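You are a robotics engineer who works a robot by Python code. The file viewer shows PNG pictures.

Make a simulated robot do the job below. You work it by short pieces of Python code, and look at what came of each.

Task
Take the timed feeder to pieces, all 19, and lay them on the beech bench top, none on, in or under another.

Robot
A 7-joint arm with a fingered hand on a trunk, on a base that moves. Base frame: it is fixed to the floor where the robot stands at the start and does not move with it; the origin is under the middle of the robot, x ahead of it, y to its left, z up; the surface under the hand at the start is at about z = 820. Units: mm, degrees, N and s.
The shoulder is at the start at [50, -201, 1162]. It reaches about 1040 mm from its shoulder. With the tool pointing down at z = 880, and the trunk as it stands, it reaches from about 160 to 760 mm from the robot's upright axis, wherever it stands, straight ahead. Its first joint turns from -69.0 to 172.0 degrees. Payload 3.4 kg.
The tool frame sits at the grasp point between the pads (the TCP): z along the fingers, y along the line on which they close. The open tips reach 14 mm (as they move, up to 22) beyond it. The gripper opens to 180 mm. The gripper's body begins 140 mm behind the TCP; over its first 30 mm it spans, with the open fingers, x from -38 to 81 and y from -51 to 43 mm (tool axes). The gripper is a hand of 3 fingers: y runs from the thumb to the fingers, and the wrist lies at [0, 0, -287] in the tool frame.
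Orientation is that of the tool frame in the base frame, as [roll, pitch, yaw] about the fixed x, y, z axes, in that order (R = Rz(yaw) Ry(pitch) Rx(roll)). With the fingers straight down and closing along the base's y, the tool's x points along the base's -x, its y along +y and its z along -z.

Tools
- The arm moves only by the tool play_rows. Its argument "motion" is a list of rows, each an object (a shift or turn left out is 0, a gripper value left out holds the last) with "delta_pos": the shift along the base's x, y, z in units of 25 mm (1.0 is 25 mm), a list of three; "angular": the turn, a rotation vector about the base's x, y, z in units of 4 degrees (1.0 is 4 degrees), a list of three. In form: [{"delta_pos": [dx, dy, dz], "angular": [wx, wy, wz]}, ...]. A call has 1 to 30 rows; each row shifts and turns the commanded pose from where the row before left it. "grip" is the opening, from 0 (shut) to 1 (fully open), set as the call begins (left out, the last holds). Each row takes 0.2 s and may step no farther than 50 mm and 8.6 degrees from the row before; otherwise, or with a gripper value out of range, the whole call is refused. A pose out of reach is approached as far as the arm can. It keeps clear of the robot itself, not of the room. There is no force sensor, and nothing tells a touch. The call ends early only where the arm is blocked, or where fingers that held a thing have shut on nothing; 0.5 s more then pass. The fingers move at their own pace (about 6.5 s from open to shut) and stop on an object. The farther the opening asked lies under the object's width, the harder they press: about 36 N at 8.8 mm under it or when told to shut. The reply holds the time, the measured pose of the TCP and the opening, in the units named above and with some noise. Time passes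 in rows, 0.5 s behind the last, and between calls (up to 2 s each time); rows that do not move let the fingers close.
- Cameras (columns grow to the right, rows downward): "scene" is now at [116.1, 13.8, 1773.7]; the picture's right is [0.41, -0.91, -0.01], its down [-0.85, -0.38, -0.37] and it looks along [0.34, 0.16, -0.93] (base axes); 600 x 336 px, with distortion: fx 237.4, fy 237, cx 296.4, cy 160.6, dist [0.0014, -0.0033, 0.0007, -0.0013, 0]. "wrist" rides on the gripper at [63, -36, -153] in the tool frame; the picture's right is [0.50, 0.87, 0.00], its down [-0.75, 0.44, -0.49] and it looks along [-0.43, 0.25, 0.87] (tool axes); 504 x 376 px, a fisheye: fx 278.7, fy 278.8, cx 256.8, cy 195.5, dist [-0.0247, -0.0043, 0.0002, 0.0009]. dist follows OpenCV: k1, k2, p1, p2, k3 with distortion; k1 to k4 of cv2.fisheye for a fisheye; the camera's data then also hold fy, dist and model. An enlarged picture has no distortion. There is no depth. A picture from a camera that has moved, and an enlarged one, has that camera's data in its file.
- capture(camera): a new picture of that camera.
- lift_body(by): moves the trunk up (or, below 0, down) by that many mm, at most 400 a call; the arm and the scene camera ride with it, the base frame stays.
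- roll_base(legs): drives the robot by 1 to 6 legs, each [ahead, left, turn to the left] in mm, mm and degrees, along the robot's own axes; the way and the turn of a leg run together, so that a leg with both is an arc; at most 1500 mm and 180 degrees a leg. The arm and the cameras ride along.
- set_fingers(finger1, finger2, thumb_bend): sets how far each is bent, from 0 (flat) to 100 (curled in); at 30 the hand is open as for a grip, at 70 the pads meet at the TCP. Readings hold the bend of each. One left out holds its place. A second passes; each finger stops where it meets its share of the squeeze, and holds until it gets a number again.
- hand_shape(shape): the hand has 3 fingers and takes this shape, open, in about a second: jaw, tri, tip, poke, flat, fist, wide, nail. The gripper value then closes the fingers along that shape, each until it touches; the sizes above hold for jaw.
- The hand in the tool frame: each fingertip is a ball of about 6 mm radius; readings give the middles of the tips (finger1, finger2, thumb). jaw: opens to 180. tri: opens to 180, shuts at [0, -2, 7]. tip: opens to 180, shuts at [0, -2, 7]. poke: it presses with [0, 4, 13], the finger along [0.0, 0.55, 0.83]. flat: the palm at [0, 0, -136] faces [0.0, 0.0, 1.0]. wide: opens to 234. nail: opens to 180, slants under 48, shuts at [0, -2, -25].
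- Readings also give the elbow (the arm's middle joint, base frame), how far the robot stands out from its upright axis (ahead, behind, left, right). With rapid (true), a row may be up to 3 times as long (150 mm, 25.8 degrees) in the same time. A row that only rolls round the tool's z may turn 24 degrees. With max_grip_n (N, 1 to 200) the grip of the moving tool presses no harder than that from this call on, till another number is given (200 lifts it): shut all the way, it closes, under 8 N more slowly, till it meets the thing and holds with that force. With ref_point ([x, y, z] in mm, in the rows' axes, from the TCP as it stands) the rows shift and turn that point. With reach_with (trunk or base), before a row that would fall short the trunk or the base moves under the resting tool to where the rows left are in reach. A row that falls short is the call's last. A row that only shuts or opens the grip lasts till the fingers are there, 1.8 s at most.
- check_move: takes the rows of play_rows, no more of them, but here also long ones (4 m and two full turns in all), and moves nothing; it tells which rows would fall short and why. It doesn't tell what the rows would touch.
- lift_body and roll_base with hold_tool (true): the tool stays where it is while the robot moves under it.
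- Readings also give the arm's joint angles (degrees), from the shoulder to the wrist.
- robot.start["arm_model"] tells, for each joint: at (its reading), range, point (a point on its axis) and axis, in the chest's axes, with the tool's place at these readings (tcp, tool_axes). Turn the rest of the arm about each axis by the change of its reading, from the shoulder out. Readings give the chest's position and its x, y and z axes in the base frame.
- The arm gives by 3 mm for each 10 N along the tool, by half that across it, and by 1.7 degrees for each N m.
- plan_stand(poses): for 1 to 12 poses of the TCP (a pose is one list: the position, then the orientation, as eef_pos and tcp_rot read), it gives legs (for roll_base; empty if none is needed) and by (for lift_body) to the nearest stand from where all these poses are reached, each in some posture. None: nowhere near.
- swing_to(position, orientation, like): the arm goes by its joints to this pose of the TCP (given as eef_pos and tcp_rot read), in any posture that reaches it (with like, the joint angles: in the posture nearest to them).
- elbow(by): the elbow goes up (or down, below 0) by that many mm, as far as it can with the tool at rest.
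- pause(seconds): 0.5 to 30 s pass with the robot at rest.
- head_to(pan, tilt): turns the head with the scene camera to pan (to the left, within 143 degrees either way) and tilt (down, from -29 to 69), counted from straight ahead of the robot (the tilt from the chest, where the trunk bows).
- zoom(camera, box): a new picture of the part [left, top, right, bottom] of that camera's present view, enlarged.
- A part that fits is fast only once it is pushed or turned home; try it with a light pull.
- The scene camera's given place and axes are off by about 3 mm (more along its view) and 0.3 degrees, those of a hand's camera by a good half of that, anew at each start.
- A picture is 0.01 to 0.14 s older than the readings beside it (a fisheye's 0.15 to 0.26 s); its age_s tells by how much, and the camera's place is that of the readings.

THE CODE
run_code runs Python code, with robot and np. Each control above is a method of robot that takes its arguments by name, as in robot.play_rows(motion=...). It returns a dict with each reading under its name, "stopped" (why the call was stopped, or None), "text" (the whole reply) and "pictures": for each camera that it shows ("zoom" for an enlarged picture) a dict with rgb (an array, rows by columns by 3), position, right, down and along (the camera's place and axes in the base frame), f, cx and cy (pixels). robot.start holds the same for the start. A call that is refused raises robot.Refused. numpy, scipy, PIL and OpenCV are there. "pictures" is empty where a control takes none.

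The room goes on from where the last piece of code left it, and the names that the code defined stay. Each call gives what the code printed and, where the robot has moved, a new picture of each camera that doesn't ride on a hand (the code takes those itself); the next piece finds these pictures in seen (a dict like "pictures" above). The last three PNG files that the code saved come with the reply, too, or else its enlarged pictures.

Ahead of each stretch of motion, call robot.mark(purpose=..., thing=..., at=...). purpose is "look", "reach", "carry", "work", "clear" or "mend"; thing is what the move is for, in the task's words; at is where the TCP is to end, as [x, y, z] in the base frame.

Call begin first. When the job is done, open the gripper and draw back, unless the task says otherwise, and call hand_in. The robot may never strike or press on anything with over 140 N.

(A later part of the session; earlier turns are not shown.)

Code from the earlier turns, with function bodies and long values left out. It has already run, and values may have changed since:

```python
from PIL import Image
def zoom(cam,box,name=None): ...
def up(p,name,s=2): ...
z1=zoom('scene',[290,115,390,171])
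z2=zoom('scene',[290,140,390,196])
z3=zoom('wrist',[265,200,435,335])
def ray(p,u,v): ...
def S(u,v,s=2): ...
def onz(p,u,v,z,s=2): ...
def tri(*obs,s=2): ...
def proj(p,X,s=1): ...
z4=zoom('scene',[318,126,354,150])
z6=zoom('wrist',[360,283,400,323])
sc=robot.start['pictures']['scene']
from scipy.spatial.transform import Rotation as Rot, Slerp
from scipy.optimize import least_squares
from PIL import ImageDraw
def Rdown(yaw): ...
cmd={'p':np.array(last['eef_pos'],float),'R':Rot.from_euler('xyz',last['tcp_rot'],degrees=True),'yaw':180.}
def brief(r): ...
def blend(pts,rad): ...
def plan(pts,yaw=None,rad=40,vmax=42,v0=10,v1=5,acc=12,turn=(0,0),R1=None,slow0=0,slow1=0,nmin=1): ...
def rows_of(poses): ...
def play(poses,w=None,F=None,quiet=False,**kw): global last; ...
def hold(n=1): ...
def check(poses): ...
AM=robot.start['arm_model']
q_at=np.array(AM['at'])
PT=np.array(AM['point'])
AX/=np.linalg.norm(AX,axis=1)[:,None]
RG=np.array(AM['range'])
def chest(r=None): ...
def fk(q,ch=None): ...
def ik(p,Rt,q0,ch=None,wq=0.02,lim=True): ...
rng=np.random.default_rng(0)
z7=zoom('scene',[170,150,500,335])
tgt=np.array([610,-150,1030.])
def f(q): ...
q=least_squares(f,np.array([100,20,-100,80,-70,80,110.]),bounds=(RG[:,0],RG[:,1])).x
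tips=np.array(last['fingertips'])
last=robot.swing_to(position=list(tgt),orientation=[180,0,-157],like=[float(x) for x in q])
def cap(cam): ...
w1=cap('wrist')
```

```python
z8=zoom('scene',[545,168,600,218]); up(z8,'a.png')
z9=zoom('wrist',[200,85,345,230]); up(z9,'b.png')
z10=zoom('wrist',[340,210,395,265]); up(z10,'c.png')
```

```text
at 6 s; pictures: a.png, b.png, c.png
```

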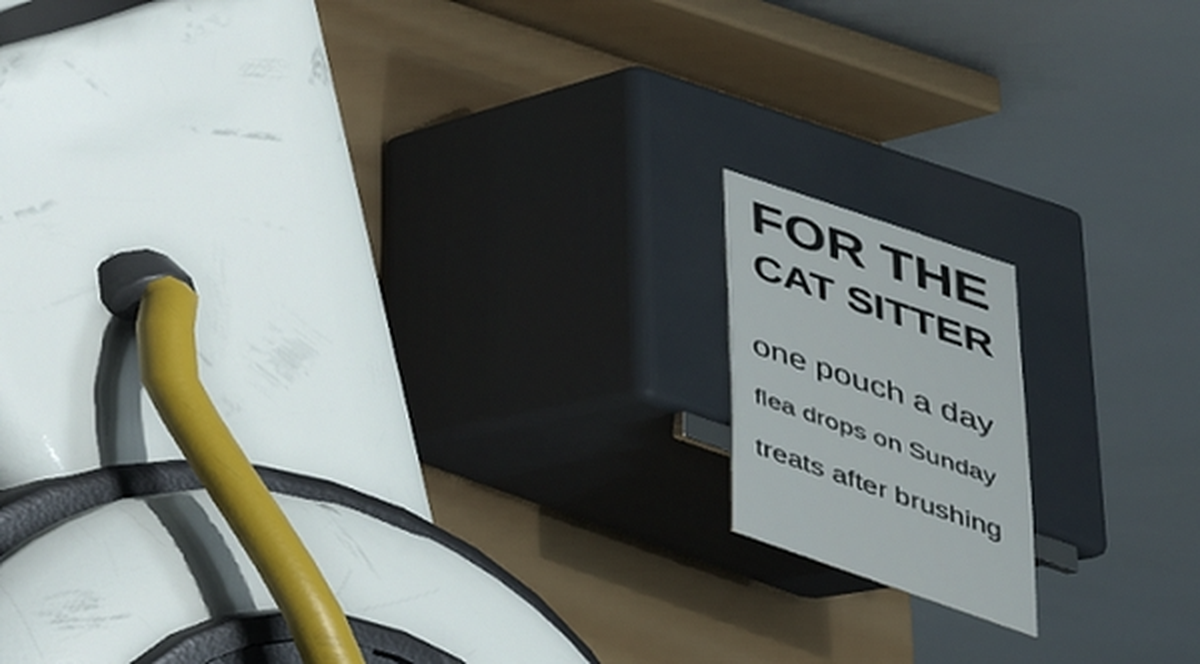

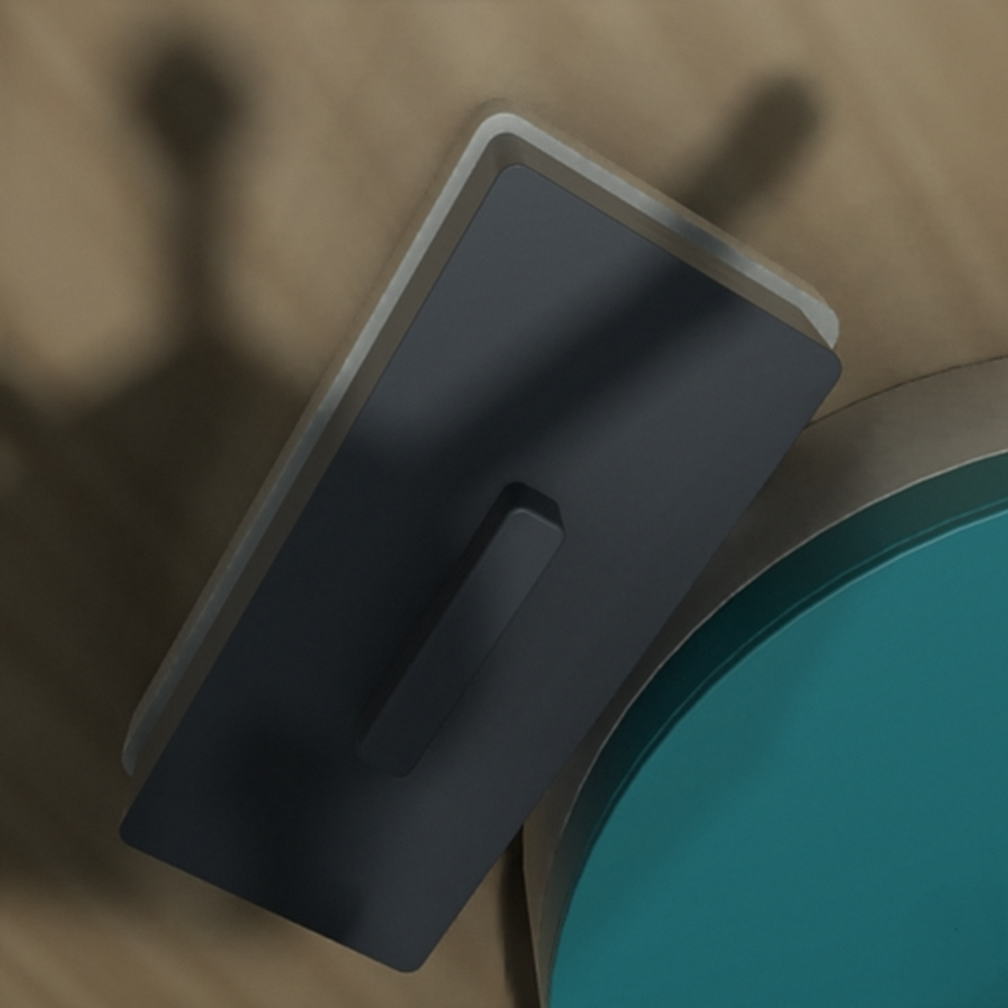

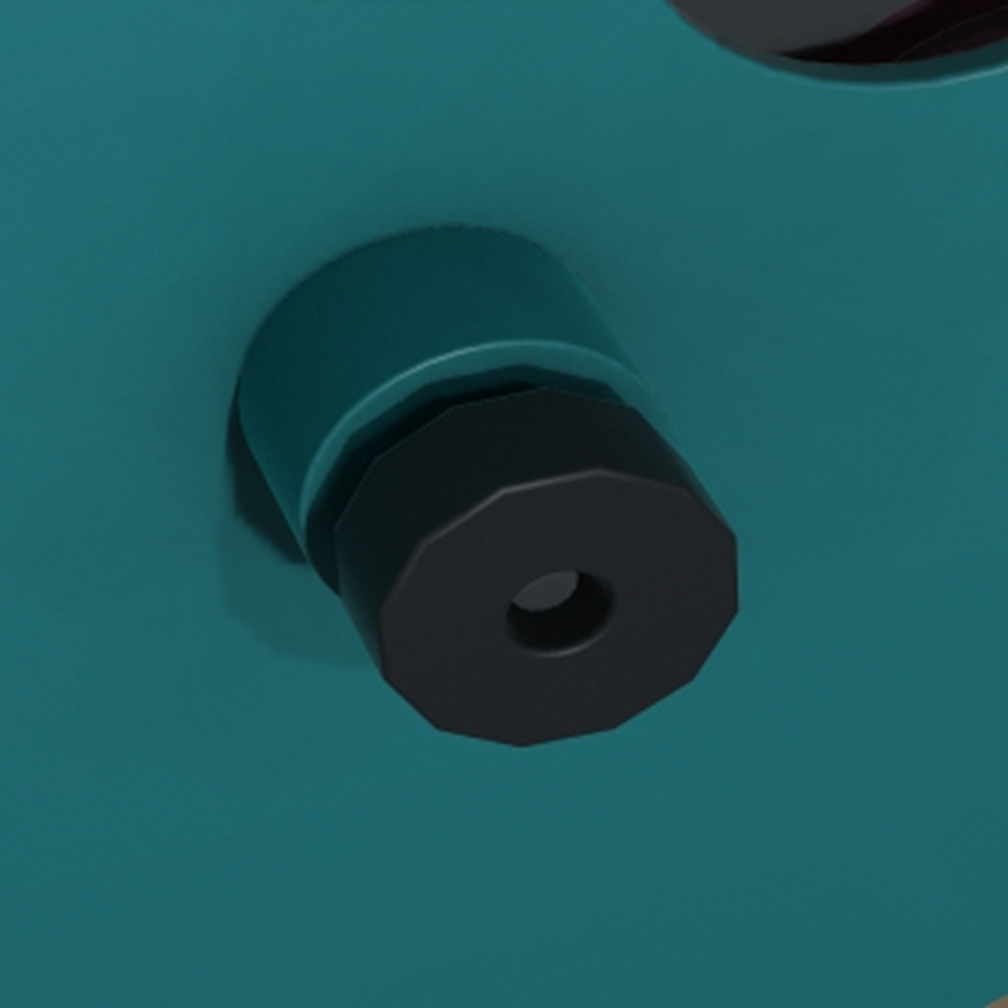

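```python
print('box',onz(z8,384,145,820),onz(z8,420,465,820),onz(z8,805,597,820))
F={'knob':((z4,619,297),(z6,533,597),(z10,561,610)),
'cFR':((z1,1097,545),(z3,120,360),(z9,512,165)),
'cFL':((z1,892,544),(z3,302,374),(z9,841,364)),
'cBR':((z1,1052,156),(z3,58,624),(z9,119,835)),
'cBL':((z1,862,153),(z3,217,636),(z9,412,972)),
'hFR':((z1,1006,402),(z3,180,483),(z9,518,508)),
'hFL':((z1,978,402),(z3,204,485),(z9,563,532)),
'hBL':((z1,963,255),(z3,175,585),(z9,404,777)),
'hBR':((z1,994,255),(z3,153,584),(z9,357,753)),
'hFRb':((z1,999,417),(z3,176,458),(z9,513,482)),
'tFR':((z2,1076,290),(z3,106,300),(z9,497,113)),
}
for k,o in F.items(): print(k,tri(*o[1:]),tri(o[0],o[2]),tri(*o))
```

```text
box [ 833.5 -858.7  820. ] [ 727.6 -872.2  820. ] [ 731.2 -978.8  820. ]
knob (array([581. ,  56.7, 927.4]), [0.0, 0.0]) (array([580.9,  50.7, 933.5]), [0.3, 0.3]) (array([580.2,  51.5, 931.9]), [1.8, 2.3, 0.7])
cFR (array([ 585.4, -148.9,  869.9]), [1.0, 1.0]) (array([ 583. , -151.6,  880. ]), [2.1, 2.1]) (array([ 583.7, -151.8,  875.2]), [2.2, 1.4, 2.9])
cFL (array([558. , -84.2, 868.4]), [0.4, 0.4]) (array([556.8, -88.2, 876. ]), [1.7, 1.7]) (array([556.6, -87.9, 873.5]), [1.7, 1.5, 2.3])
cBR (array([725.6, -89.5, 871.2]), [0.4, 0.4]) (array([718.2, -94.4, 885.3]), [0.1, 0.1]) (array([721.2, -93.7, 878.2]), [2.1, 2.2, 1.8])
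cBL (array([698.3, -24.5, 870.6]), [0.3, 0.3]) (array([693.5, -31.7, 882.6]), [0.1, 0.1]) (array([694.1, -30.6, 878.5]), [2.2, 2.9, 1.2])
hFR (array([ 617.5, -102.2,  883.1]), [0.4, 0.4]) (array([ 614.5, -106.2,  893.1]), [1.3, 1.3]) (array([ 615.2, -105.9,  888.8]), [1.7, 1.8, 2.2])
hFL (array([613.6, -93.5, 883.2]), [0.4, 0.4]) (array([611. , -97.6, 892.4]), [1.3, 1.3]) (array([611.5, -97.2, 888.6]), [1.6, 1.7, 2.1])
hBL (array([666.4, -70.8, 884.1]), [0.3, 0.3]) (array([661.9, -75.9, 894.7]), [0.9, 0.9]) (array([663. , -75.3, 890.4]), [1.5, 1.9, 1.9])
hBR (array([669.9, -80.3, 884.9]), [0.3, 0.3]) (array([665.4, -85.7, 896. ]), [0.8, 0.8]) (array([666.2, -84.9, 891.8]), [1.7, 2.3, 1.8])
hFRb (array([ 617.3, -102.2,  870.3]), [0.2, 0.2]) (array([ 614.1, -107.1,  882.4]), [1.4, 1.4]) (array([ 614.7, -106.6,  877.5]), [2.1, 2.3, 2.4])
tFR (array([ 584.1, -152.1,  838. ]), [1.1, 1.1]) (array([ 581.5, -154.9,  848. ]), [2.6, 2.6]) (array([ 582.2, -155.2,  843.8]), [2.4, 1.2, 3.2])
at 6 s; pictures: none, as the robot has not moved
```

```python
def ty(yaw): a=np.radians(yaw); return np.array([np.sin(a),-np.cos(a),0])
def tx(yaw): a=np.radians(yaw); return np.array([np.cos(a),np.sin(a),0])
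g=np.array([641.5,-87.5,0])+4*ty(203)
ps=plan([g+[0,0,975],g+[0,0,925]],rad=50,nmin=24)
check(ps)
play(ps,w=36)
w2=cap('wrist'); up(w2,'a.png')
z11=zoom('wrist',[170,100,350,280]); up(z11,'b.png')
z12=zoom('scene',[330,100,430,175]); up(z12,'c.png')
```

```text
every row is in reach
fingertips at the last pose, as now bent (base frame): [[545.0, -72.0, 918.0], [697.0, -7.0, 918.0], [677.0, -172.0, 918.0]]
t 10.9 pos [640.8, -83.4, 925.1] rot [179.8, 0.0, -157.3] w 35.8 bend [62.0, 62.0, 62.0] stop None
   tips [[21.5, 11.8, 7.1], [-21.2, 12.0, 6.9], [-0.1, -24.3, 6.8]] q [106.1, 27.4, -99.6, 71.8, -80.0, 88.3, 110.6] elb [405.3, -350.7, 1217.6]
at 11 s; pictures: scene, a.png, b.png, c.png
```

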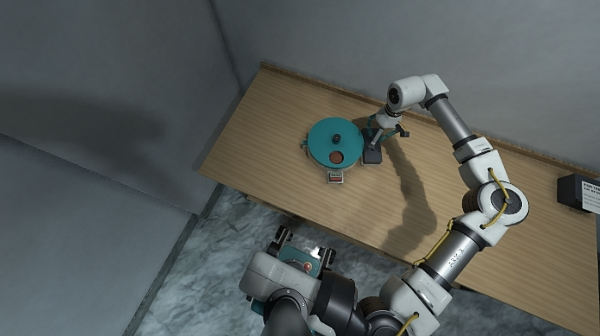

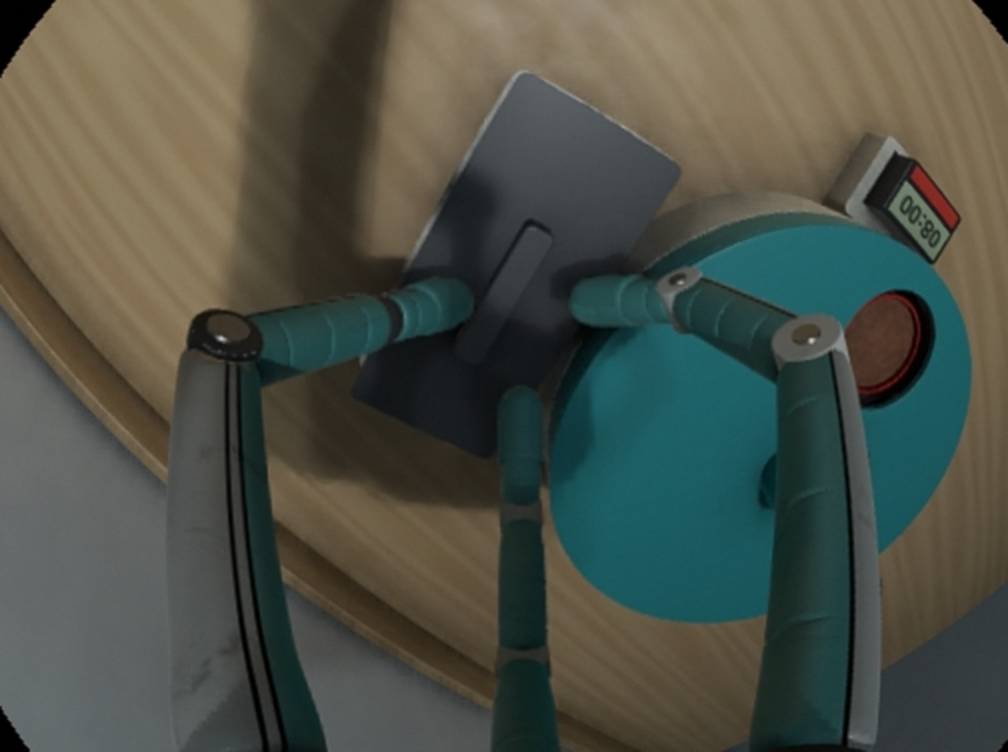

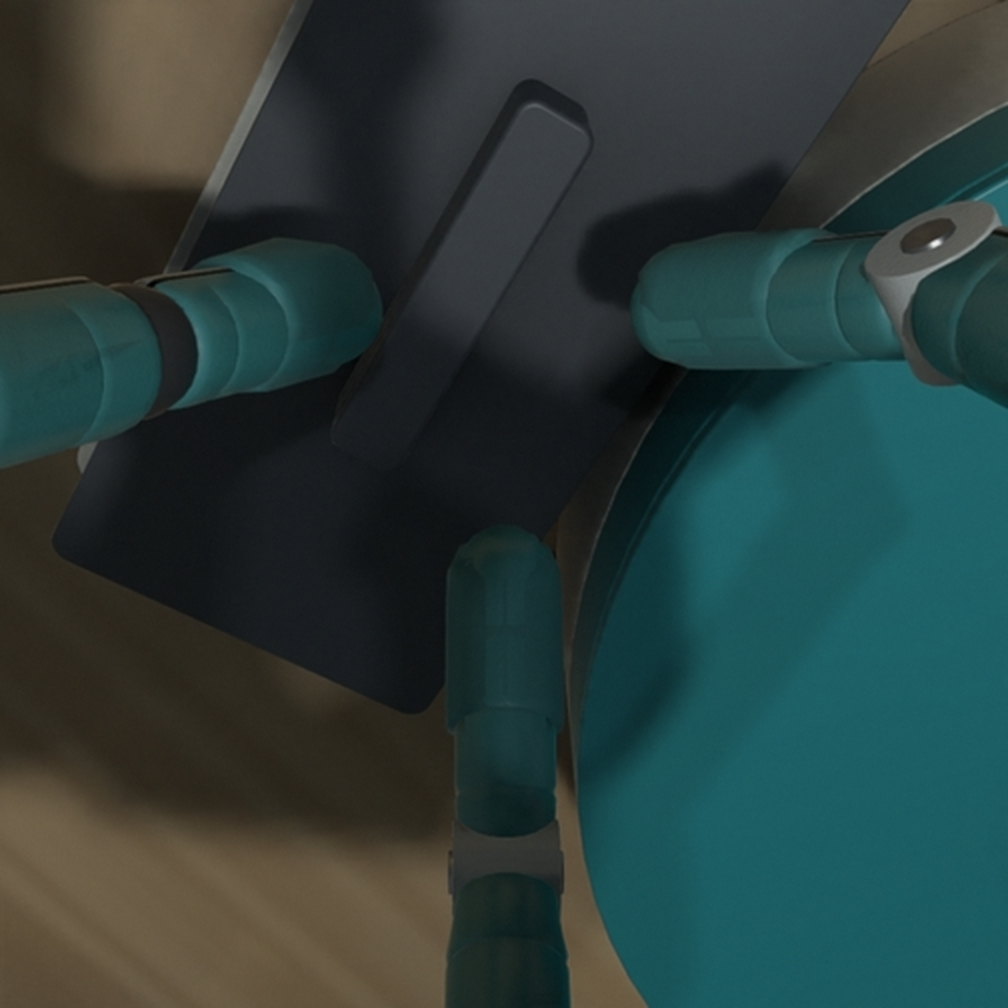

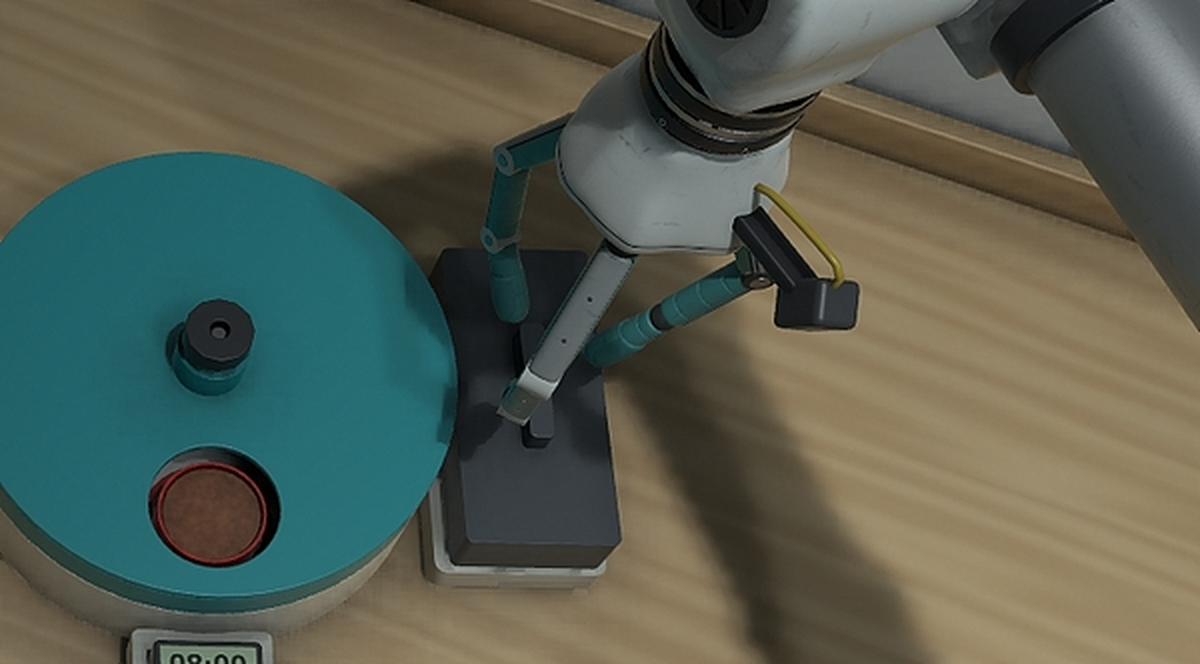

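```python
def toolR(r=None): r=r or last; return Rot.from_euler('xyz',r['tcp_rot'],degrees=True).as_matrix()
def tipsW(r=None): r=r or last; return np.array(r['eef_pos'])+np.array(r['fingertips'])@toolR(r).T
def overlay(p,name,pts=(),balls=(),lines=(),s=2,gam=1):
    a=p['rgb']
    if gam!=1: a=(255*(a/255.)**gam).astype(np.uint8)
    im=Image.fromarray(a); im=im.resize((im.width*s,im.height*s),Image.LANCZOS); d=ImageDraw.Draw(im)
    for X in pts:
        u,v=proj(p,X,s)[0]; d.line([u-5,v,u+5,v],fill='yellow'); d.line([u,v-5,u,v+5],fill='yellow')
    for X,r in balls:
        n=X-p['position']; n=n/np.linalg.norm(n); a=np.cross(n,[1,0,0]);a/=np.linalg.norm(a);b=np.cross(n,a)
        t=np.linspace(0,2*np.pi,40)[:,None]; d.line([tuple(x) for x in proj(p,X+r*(np.cos(t)*a+np.sin(t)*b),s)],fill='red')
    for L in lines: d.line([tuple(x) for x in proj(p,L,s)],fill='yellow')
    im.save(name)
def circ(c,r):
    t=np.linspace(0,2*np.pi,73); return np.array(c)+r*np.stack([np.cos(t),np.sin(t),0*t],1)
T=tipsW()
overlay(z11,'a.png',balls=[(X,6.2) for X in T],gam=0.6)
z13=zoom('scene',[355,120,405,160])
overlay(z13,'b.png',balls=[(X,6.2) for X in T],gam=0.6)
G={'hFR':(z11,531,101),'hFL':(z11,592,137),'hBL':(z11,393,472),'hBR':(z11,331,440),'hFRb':(z11,526,79),'cBR':(z11,52,550),'cBL':(z11,419,714)}
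for k,o in G.items(): print(k,tri(*F[k][1:],o),tri(F[k][2],o))
```

```text
hFR (array([ 617.3, -102.3,  883.3]), [0.4, 0.5, 0.1]) (array([ 616.8, -102.9,  886.2]), [0.1, 0.1])
hFL (array([613.6, -93.6, 883.3]), [0.4, 0.4, 0.0]) (array([613.3, -93.9, 885. ]), [0.1, 0.1])
hBL (array([666.3, -70.9, 884.3]), [0.3, 0.3, 0.1]) (array([664.9, -72.3, 888. ]), [0.1, 0.1])
hBR (array([669.7, -80.7, 885.3]), [0.5, 0.2, 0.4]) (array([668.8, -81.9, 888. ]), [0.1, 0.1])
hFRb (array([ 617.3, -102.4,  870.5]), [0.1, 0.3, 0.3]) (array([ 616.9, -103.2,  873.5]), [0.2, 0.2])
cBR (array([725.5, -89.4, 871.1]), [0.5, 0.3, 0.3]) (array([725.2, -89.2, 871.2]), [0.1, 0.1])
cBL (array([697.8, -25.3, 871.2]), [0.6, 0.4, 0.7]) (array([698. , -25.5, 871.1]), [0.4, 0.4])
at 11 s; pictures: a.png, b.png
```

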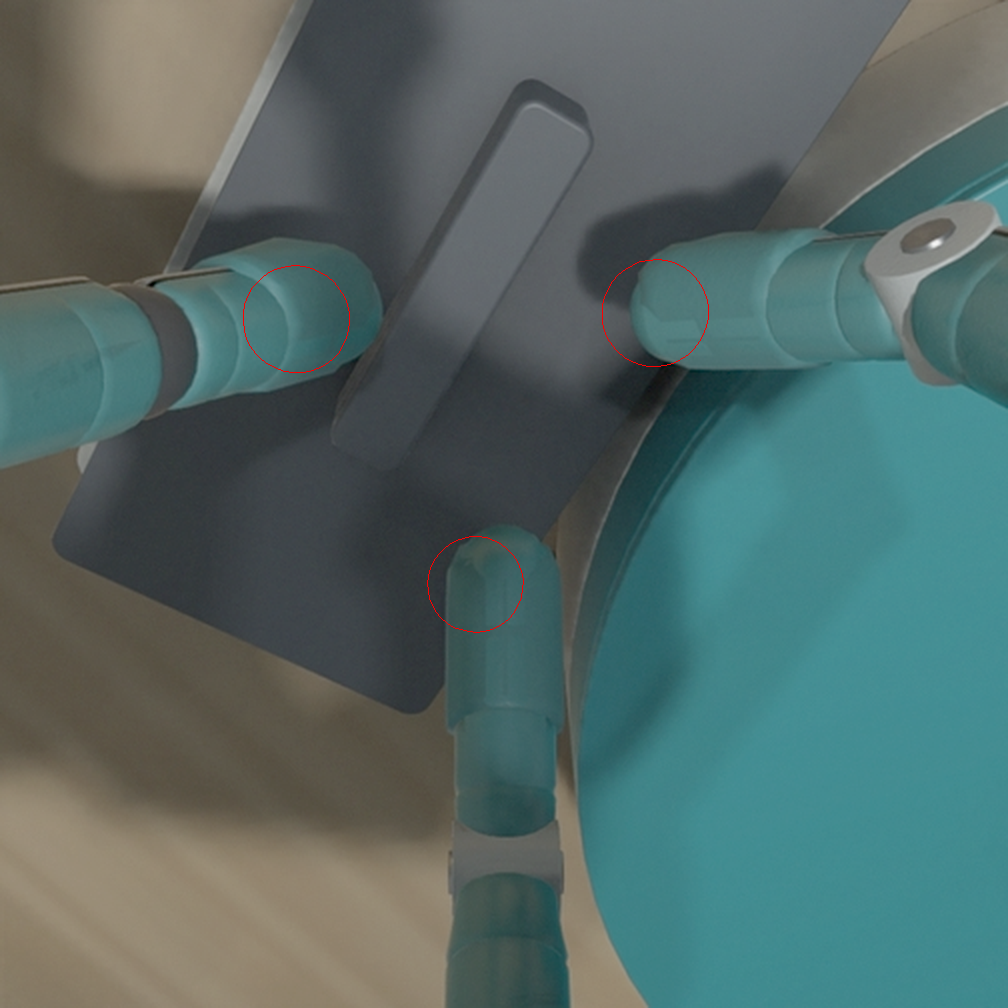

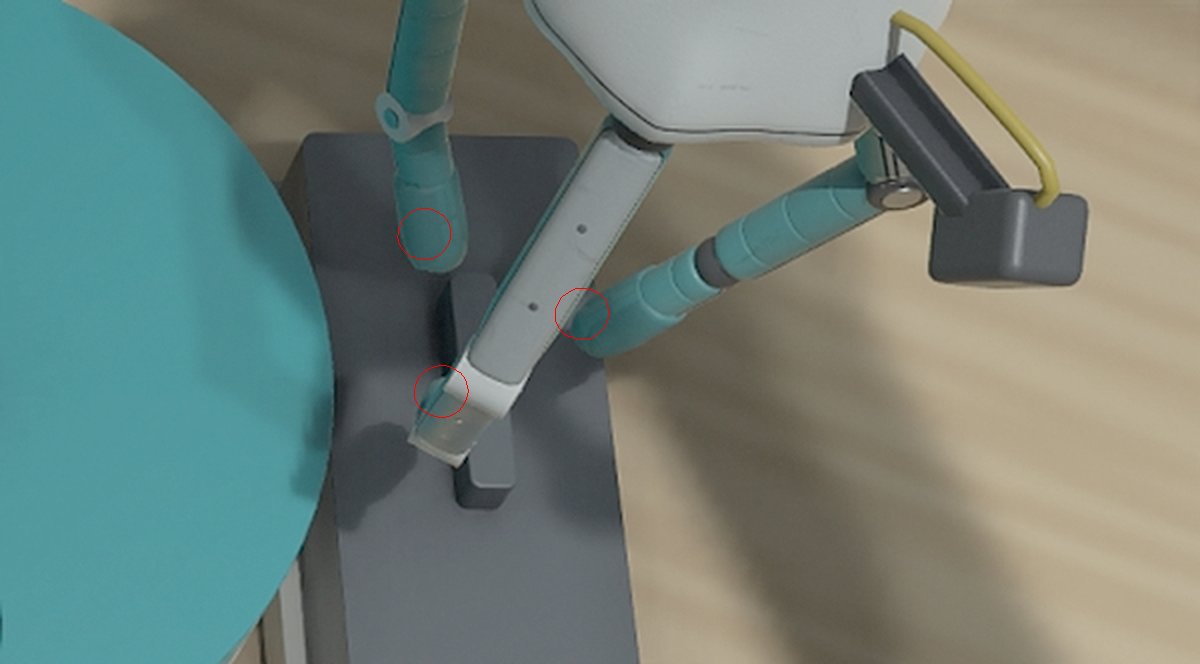

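```python
def corr(p,e):
    A=np.array([p['right'],p['down'],p['along']]).T
    B=A@Rot.from_rotvec(np.radians(e[3:])).as_matrix()
    q=dict(p); q['position']=p['position']+A@e[:3]; q['right'],q['down'],q['along']=B.T; return q
def isW(p): return p['position'][2]<1600
feats={k:list(o)+([G[k]] if k in G else []) for k,o in F.items()}
feats.update(tFRc=[(z2,620,474),(z3,616,210),(w2,917,161)],tFLc=[(z2,476,470),(z3,742,223),(w2,961,217)],tBLc=[(z2,473,379),(z3,709,293),(w2,934,265)])
T1=np.array([610.4,-149.9,1029.8])+np.array(robot.start['fingertips'])@Rot.from_euler('xyz',[179.9,0,-157.3],degrees=True).as_matrix().T
known=[(z11,685,306,T[0],.4),(z11,503,574,T[1],.4),(z11,329,313,T[2],.4),(z13,436,246,T[1],1),(z13,597,332,T[2],1),(w1,790,203,T1[0],.8),(w1,518,558,T1[1],.8),(w1,248,202,T1[2],.8)]
keys=list(feats)
def res(x):
    eW,eS=x[:6],x[6:12];r=[eW/np.array([2,2,2.5,.17,.17,.17]),eS/np.array([3,3,5,.3,.3,.3])]
    def one(p,u,v,X,sg):
        o,d=ray(corr(p,eW if isW(p) else eS),*S(u,v)); return np.cross(d,X-o)/sg
    for i,k in enumerate(keys):
        for p,u,v in feats[k]: r.append(one(p,u,v,x[12+3*i:15+3*i],1.5 if (p is z3 or p is z6 or not isW(p)) else .8))
    for a in known: r.append(one(*a))
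    return np.concatenate(r)
x0=np.r_[np.zeros(12),np.concatenate([tri(*feats[k])[0] for k in keys])]
s=least_squares(res,x0); eW,eS=s.x[:6],s.x[6:12]
print(np.round(eW,2).tolist(),np.round(eS,2).tolist(),s.cost)
for i,k in enumerate(keys): print(k,s.x[12+3*i:15+3*i])
overlay(corr(z11,eW),'a.png',balls=[(X,6.2) for X in T],gam=0.6)
overlay(corr(w1,eW),'b.png',balls=[(X,6.2) for X in T1],gam=0.6,s=3)
```

```text
[-3.3, 0.77, -0.2, -0.03, -0.01, -0.03] [-0.81, -0.43, -1.27, 0.08, -0.19, -0.24] 20.72625088085781
knob [584.2  55.6 927.7]
cFR [ 588.3 -149.9  869.9]
cFL [560.9 -85.4 868.2]
cBR [728.8 -90.6 871.1]
cBL [701.2 -26.8 871.6]
hFR [ 620.5 -103.5  883.2]
hFL [616.7 -94.7 883. ]
hBL [669.6 -72.1 884.1]
hBR [673.1 -82.1 885.2]
hFRb [ 620.3 -104.1  871.3]
tFR [ 586.9 -153.2  837.9]
tFRc [448.2 -27.5 857.7]
tFLc [429.4  15.9 856.2]
tBLc [458.8  29.  857.4]
at 11 s; pictures: a.png, b.png
```

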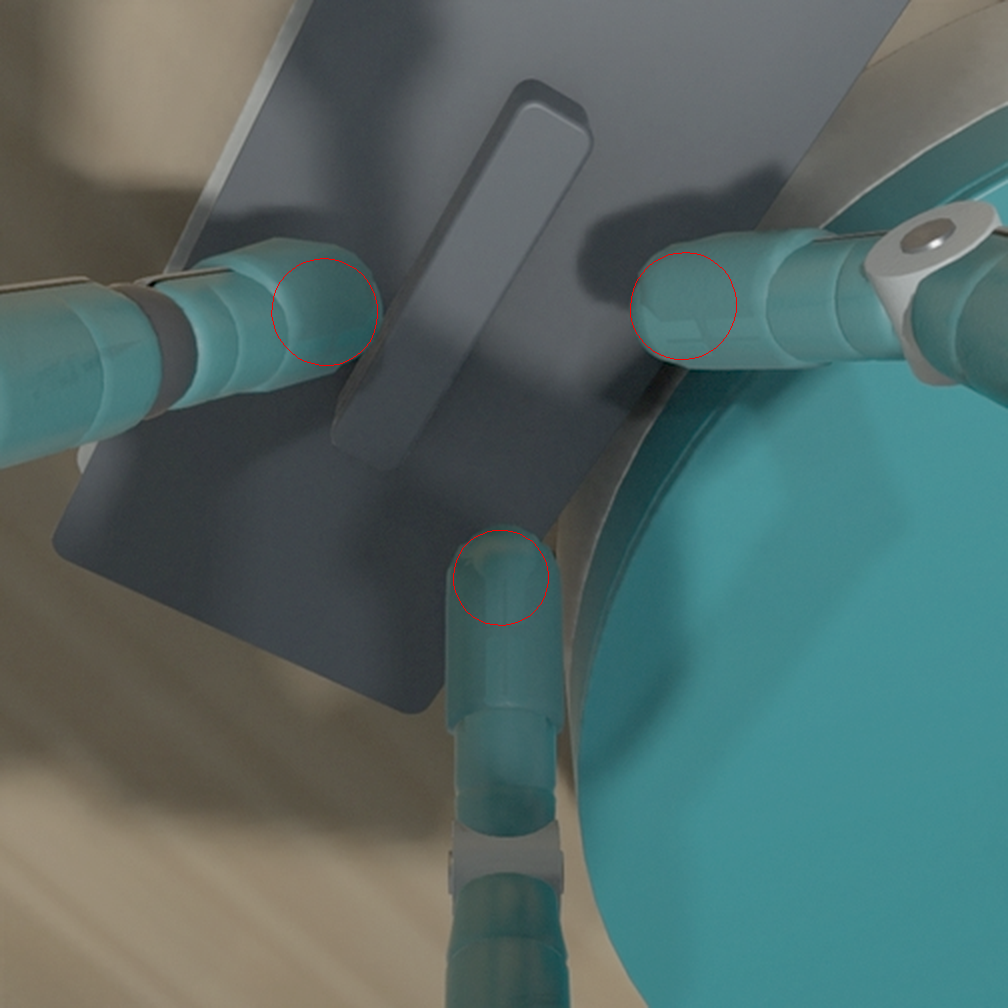

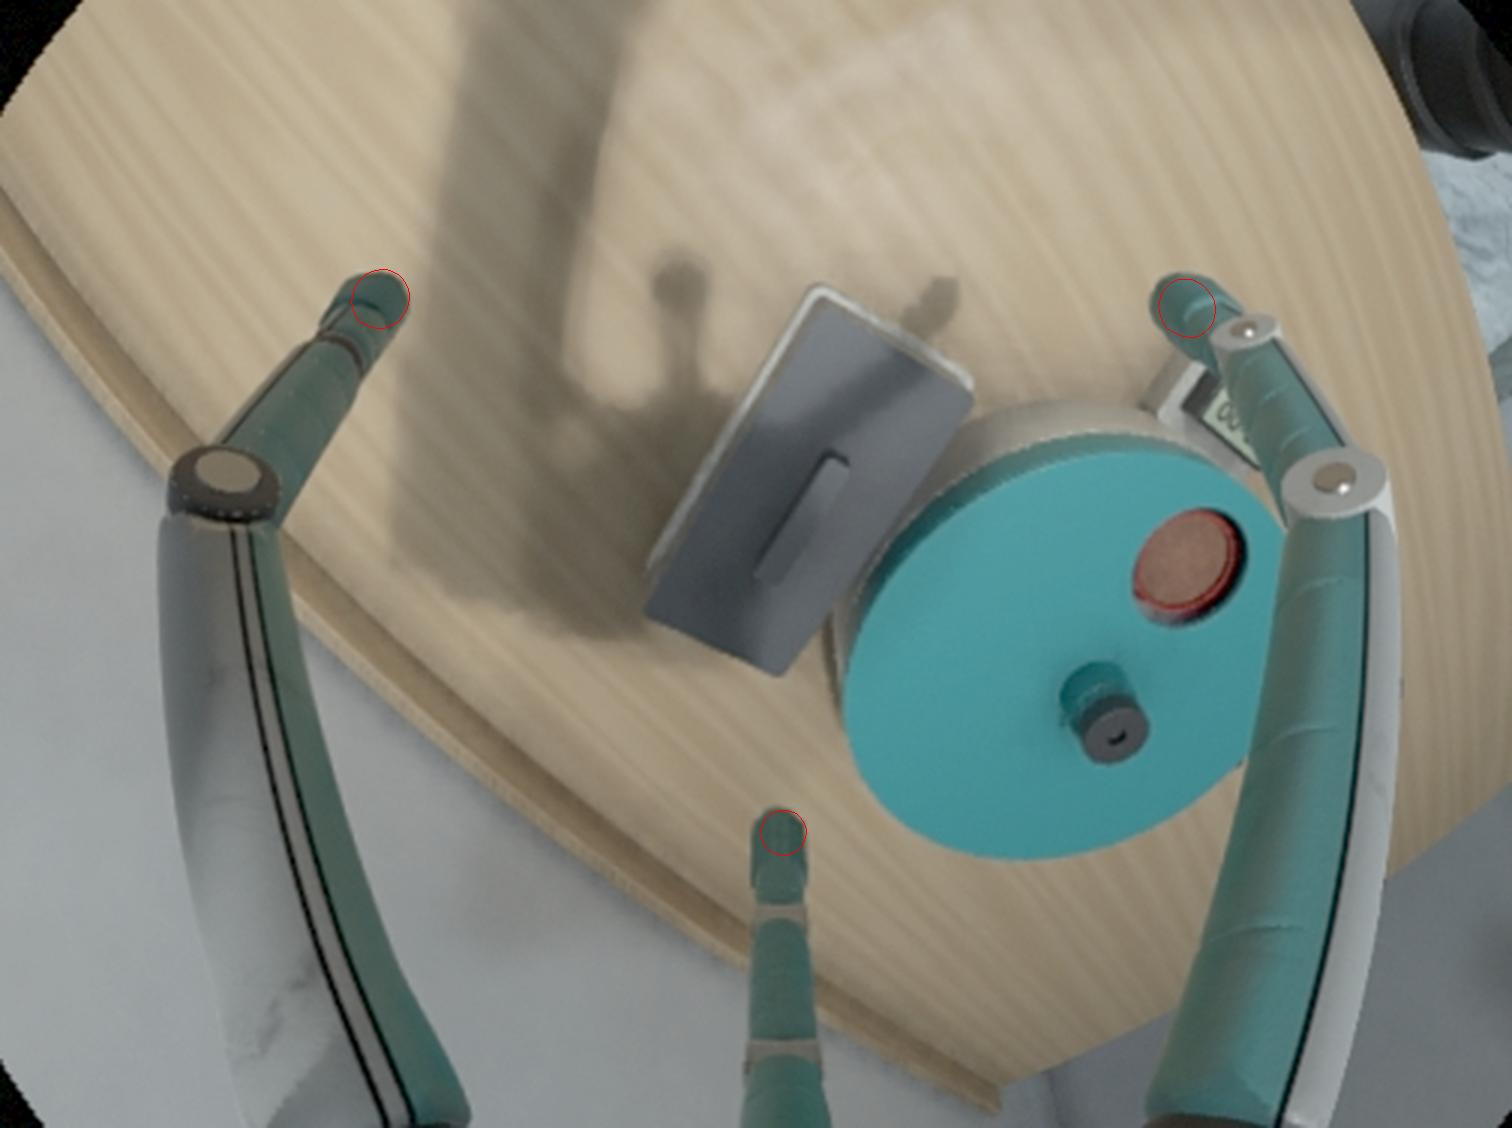

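```python
def zoom(cam,box,name=None,gam=0.75):
    p=robot.zoom(camera=cam,box=list(map(float,box)))['pictures']['zoom']; p=corr(p,eW if cam=='wrist' else eS)
    if name: overlay(p,name,gam=gam)
    return p
def cap(cam,name=None):
    p=corr(robot.capture(camera=cam)['pictures'][cam],eW if cam=='wrist' else eS)
    if name: overlay(p,name,gam=0.8)
    return p
def zat(cam,X,half,name=None,gam=0.75):
    p=cap(cam); u,v=proj(p,X)[0]; h=half*p['f']/np.linalg.norm(np.array(X)-p['position'])
    H,W=p['rgb'].shape[:2]
    hx=h*(1.8 if cam=='scene' else 1)
    return zoom(cam,[max(0,u-hx),max(0,v-h),min(W,u+hx),min(H,v+h)],name,gam)
def grip(w,F=None,n=1):
    return play(hold(n),w=w,F=F)
g=np.array([645.0,-88.1,0])+4*ty(203)
robot.mark(purpose='reach',thing='battery cover of the feeder',at=list(g+[0,0,885.5]))
play(plan([g+[0,0,905],g+[0,0,885.5]],rad=10),w=30)
grip(0,F=22); 
a=zat('wrist',g+[0,0,880],50,'a.png')
```

```text
t 12.0 pos [643.9, -84.0, 886.2] rot [179.9, 0.0, -157.3] w 29.6 bend [63.0, 63.0, 63.0] stop None
   tips [[18.1, 11.0, 7.3], [-17.7, 11.3, 7.5], [0.3, -21.4, 6.8]] q [103.9, 27.0, -101.9, 71.2, -80.7, 84.6, 110.3] elb [403.6, -346.8, 1204.4]
t 14.0 pos [645.4, -83.7, 886.1] rot [179.8, 0.1, -157.3] w 13.5 bend [70.0, 70.0, 66.0] stop None
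   tips [[5.3, 4.8, 5.0], [-2.9, 4.8, 6.1], [-0.6, -14.1, 6.3]] q [103.8, 27.0, -101.9, 71.3, -80.8, 84.5, 110.3] elb [405.5, -347.3, 1205.9]
at 14 s; pictures: scene, a.png
```

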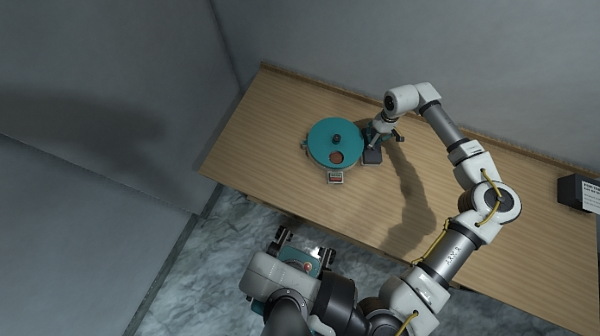

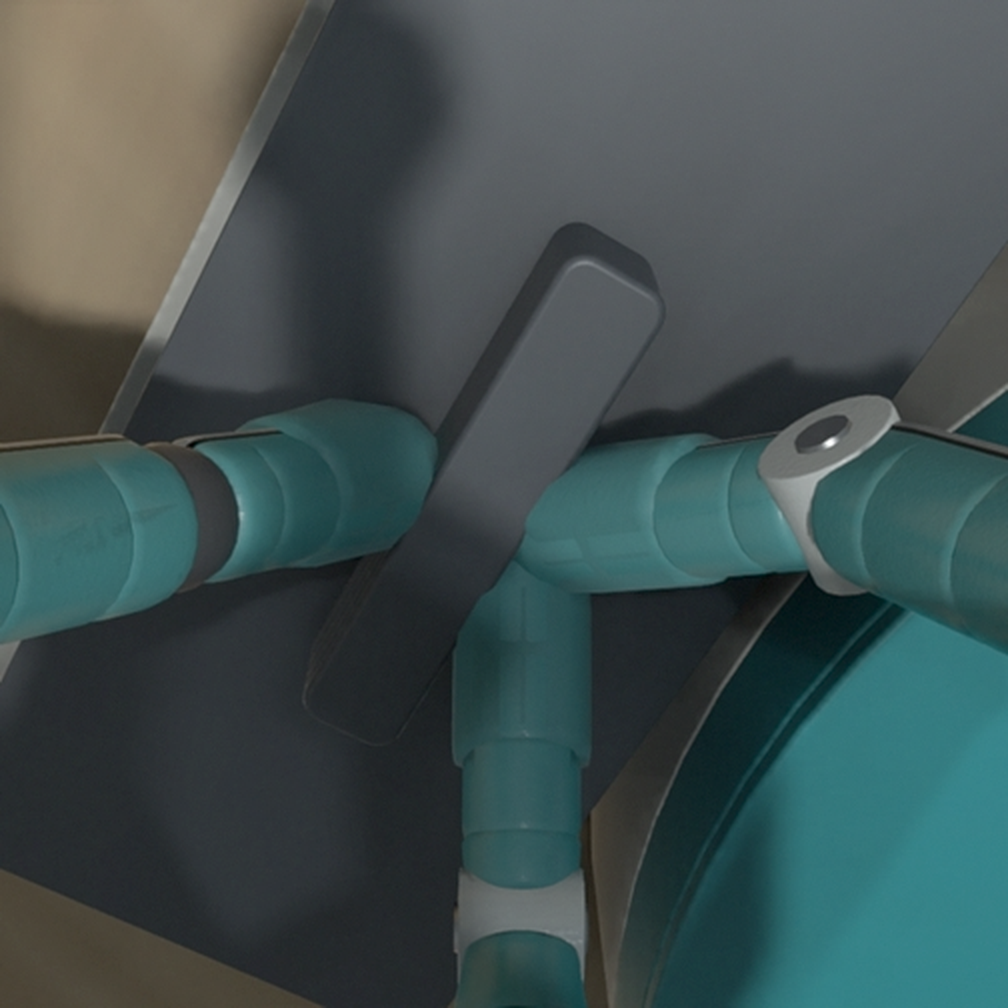

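```python
robot.mark(purpose='carry',thing='battery cover of the feeder',at=[690,-265,875])
play(plan([g+[0,0,940]],v0=4,slow0=14,vmax=14,v1=10))
a=cap('wrist','a.png'); b=zat('scene',[640,-90,870],110,'b.png')
```

```text
t 16.0 pos [644.2, -83.8, 940.2] rot [179.8, 0.0, -157.3] w 13.6 bend [70.0, 71.0, 65.0] stop None
   tips [[4.4, 3.0, 5.1], [-2.3, 4.3, 6.6], [-0.3, -15.1, 5.5]] q [107.7, 26.9, -100.0, 70.7, -78.7, 89.2, 110.0] elb [400.7, -344.8, 1229.2]
at 16 s; pictures: scene, a.png, b.png
```

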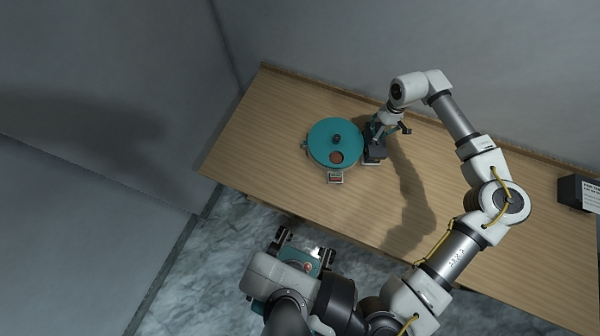

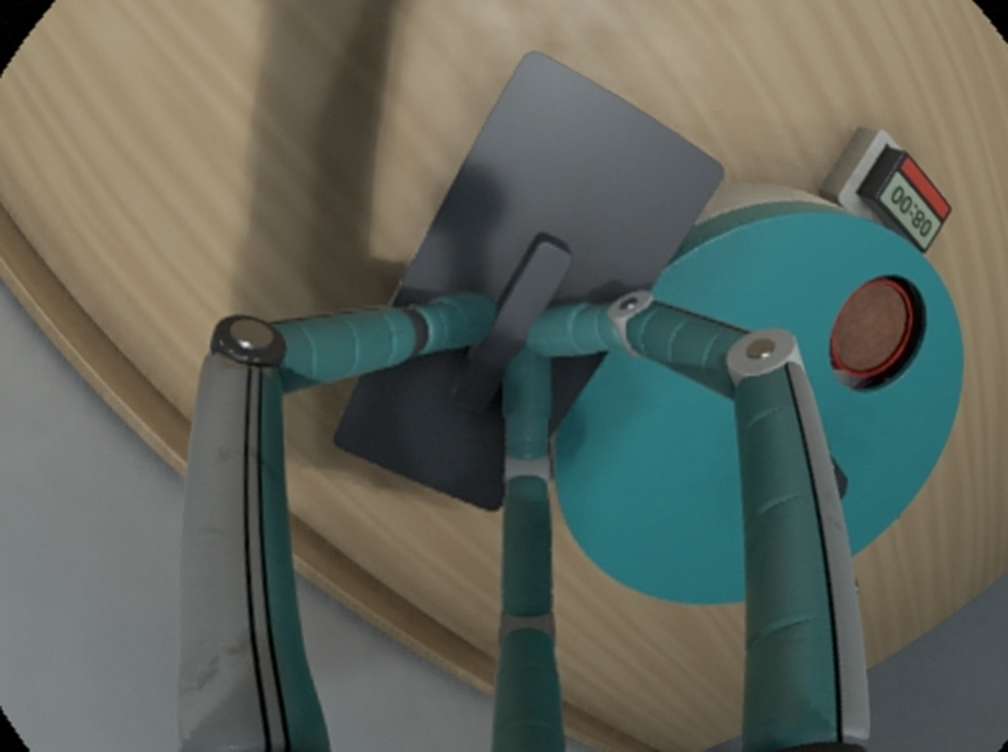

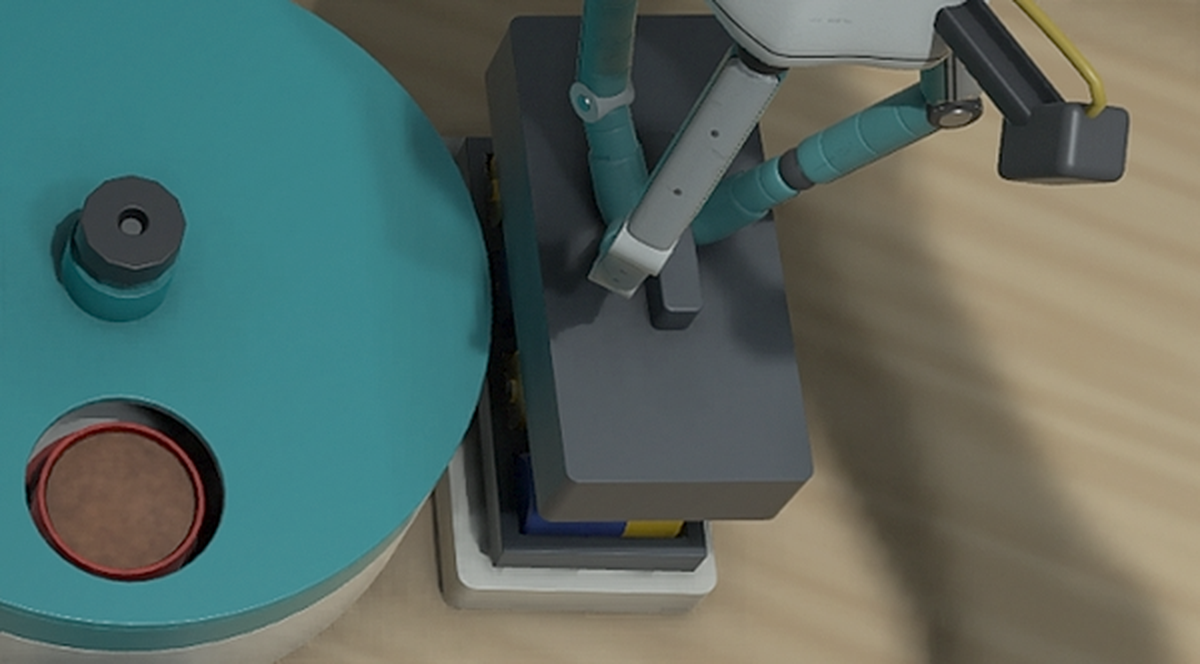

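```python
def vert(p,u,v,X):
    "height at which the ray passes the vertical line through X"
    o,d=ray(p,*S(u,v)); t=((np.array(X)[:2]-o[:2])@d[:2])/(d[:2]@d[:2]); return o+t*d
FR=tri((b,810,479),(a,531,51));FL=tri((b,570,480),(a,724,169));BL=tri((b,514,17),(a,497,511))
print(FR,FL,BL)
print(vert(b,773,519,FR[0]),vert(b,541,519,FL[0]))
```

```text
(array([ 587.2, -153.1,  926.7]), [0.1, 0.1]) (array([559. , -90.1, 925.4]), [0.2, 0.2]) (array([698.8, -26.6, 926. ]), [1.5, 1.5])
[ 587.2 -153.   895.6] [559.  -89.7 895.1]
at 16 s; pictures: none, as the robot has not moved
```

```python
d=np.array([690,-300,0.])
robot.mark(purpose='carry',thing='battery cover of the feeder',at=list(d+[0,0,865]))
ps=plan([d+[0,0,940],d+[0,0,865]],rad=50,vmax=32,slow1=8,v1=4); check(ps); play(ps)
a=cap('wrist','a.png'); b=zat('scene',[640,-90,850],90,'b.png'); c=zat('scene',[690,-300,840],90,'c.png')
```

```text
every row is in reach
fingertips at the last pose, as now bent (base frame): [[684.0, -299.0, 860.0], [690.0, -296.0, 859.0], [696.0, -314.0, 859.0]]
t 18.9 pos [688.7, -299.4, 865.3] rot [-179.9, 0.0, -157.1] w 13.9 bend [70.0, 71.0, 65.0] stop None
   tips [[4.4, 3.0, 5.1], [-2.8, 3.0, 6.1], [0.1, -16.7, 6.9]] q [101.8, 41.7, -102.8, 60.3, -82.1, 84.5, 84.8] elb [356.7, -434.6, 1185.0]
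at 19 s; pictures: scene, a.png, b.png, c.png
```

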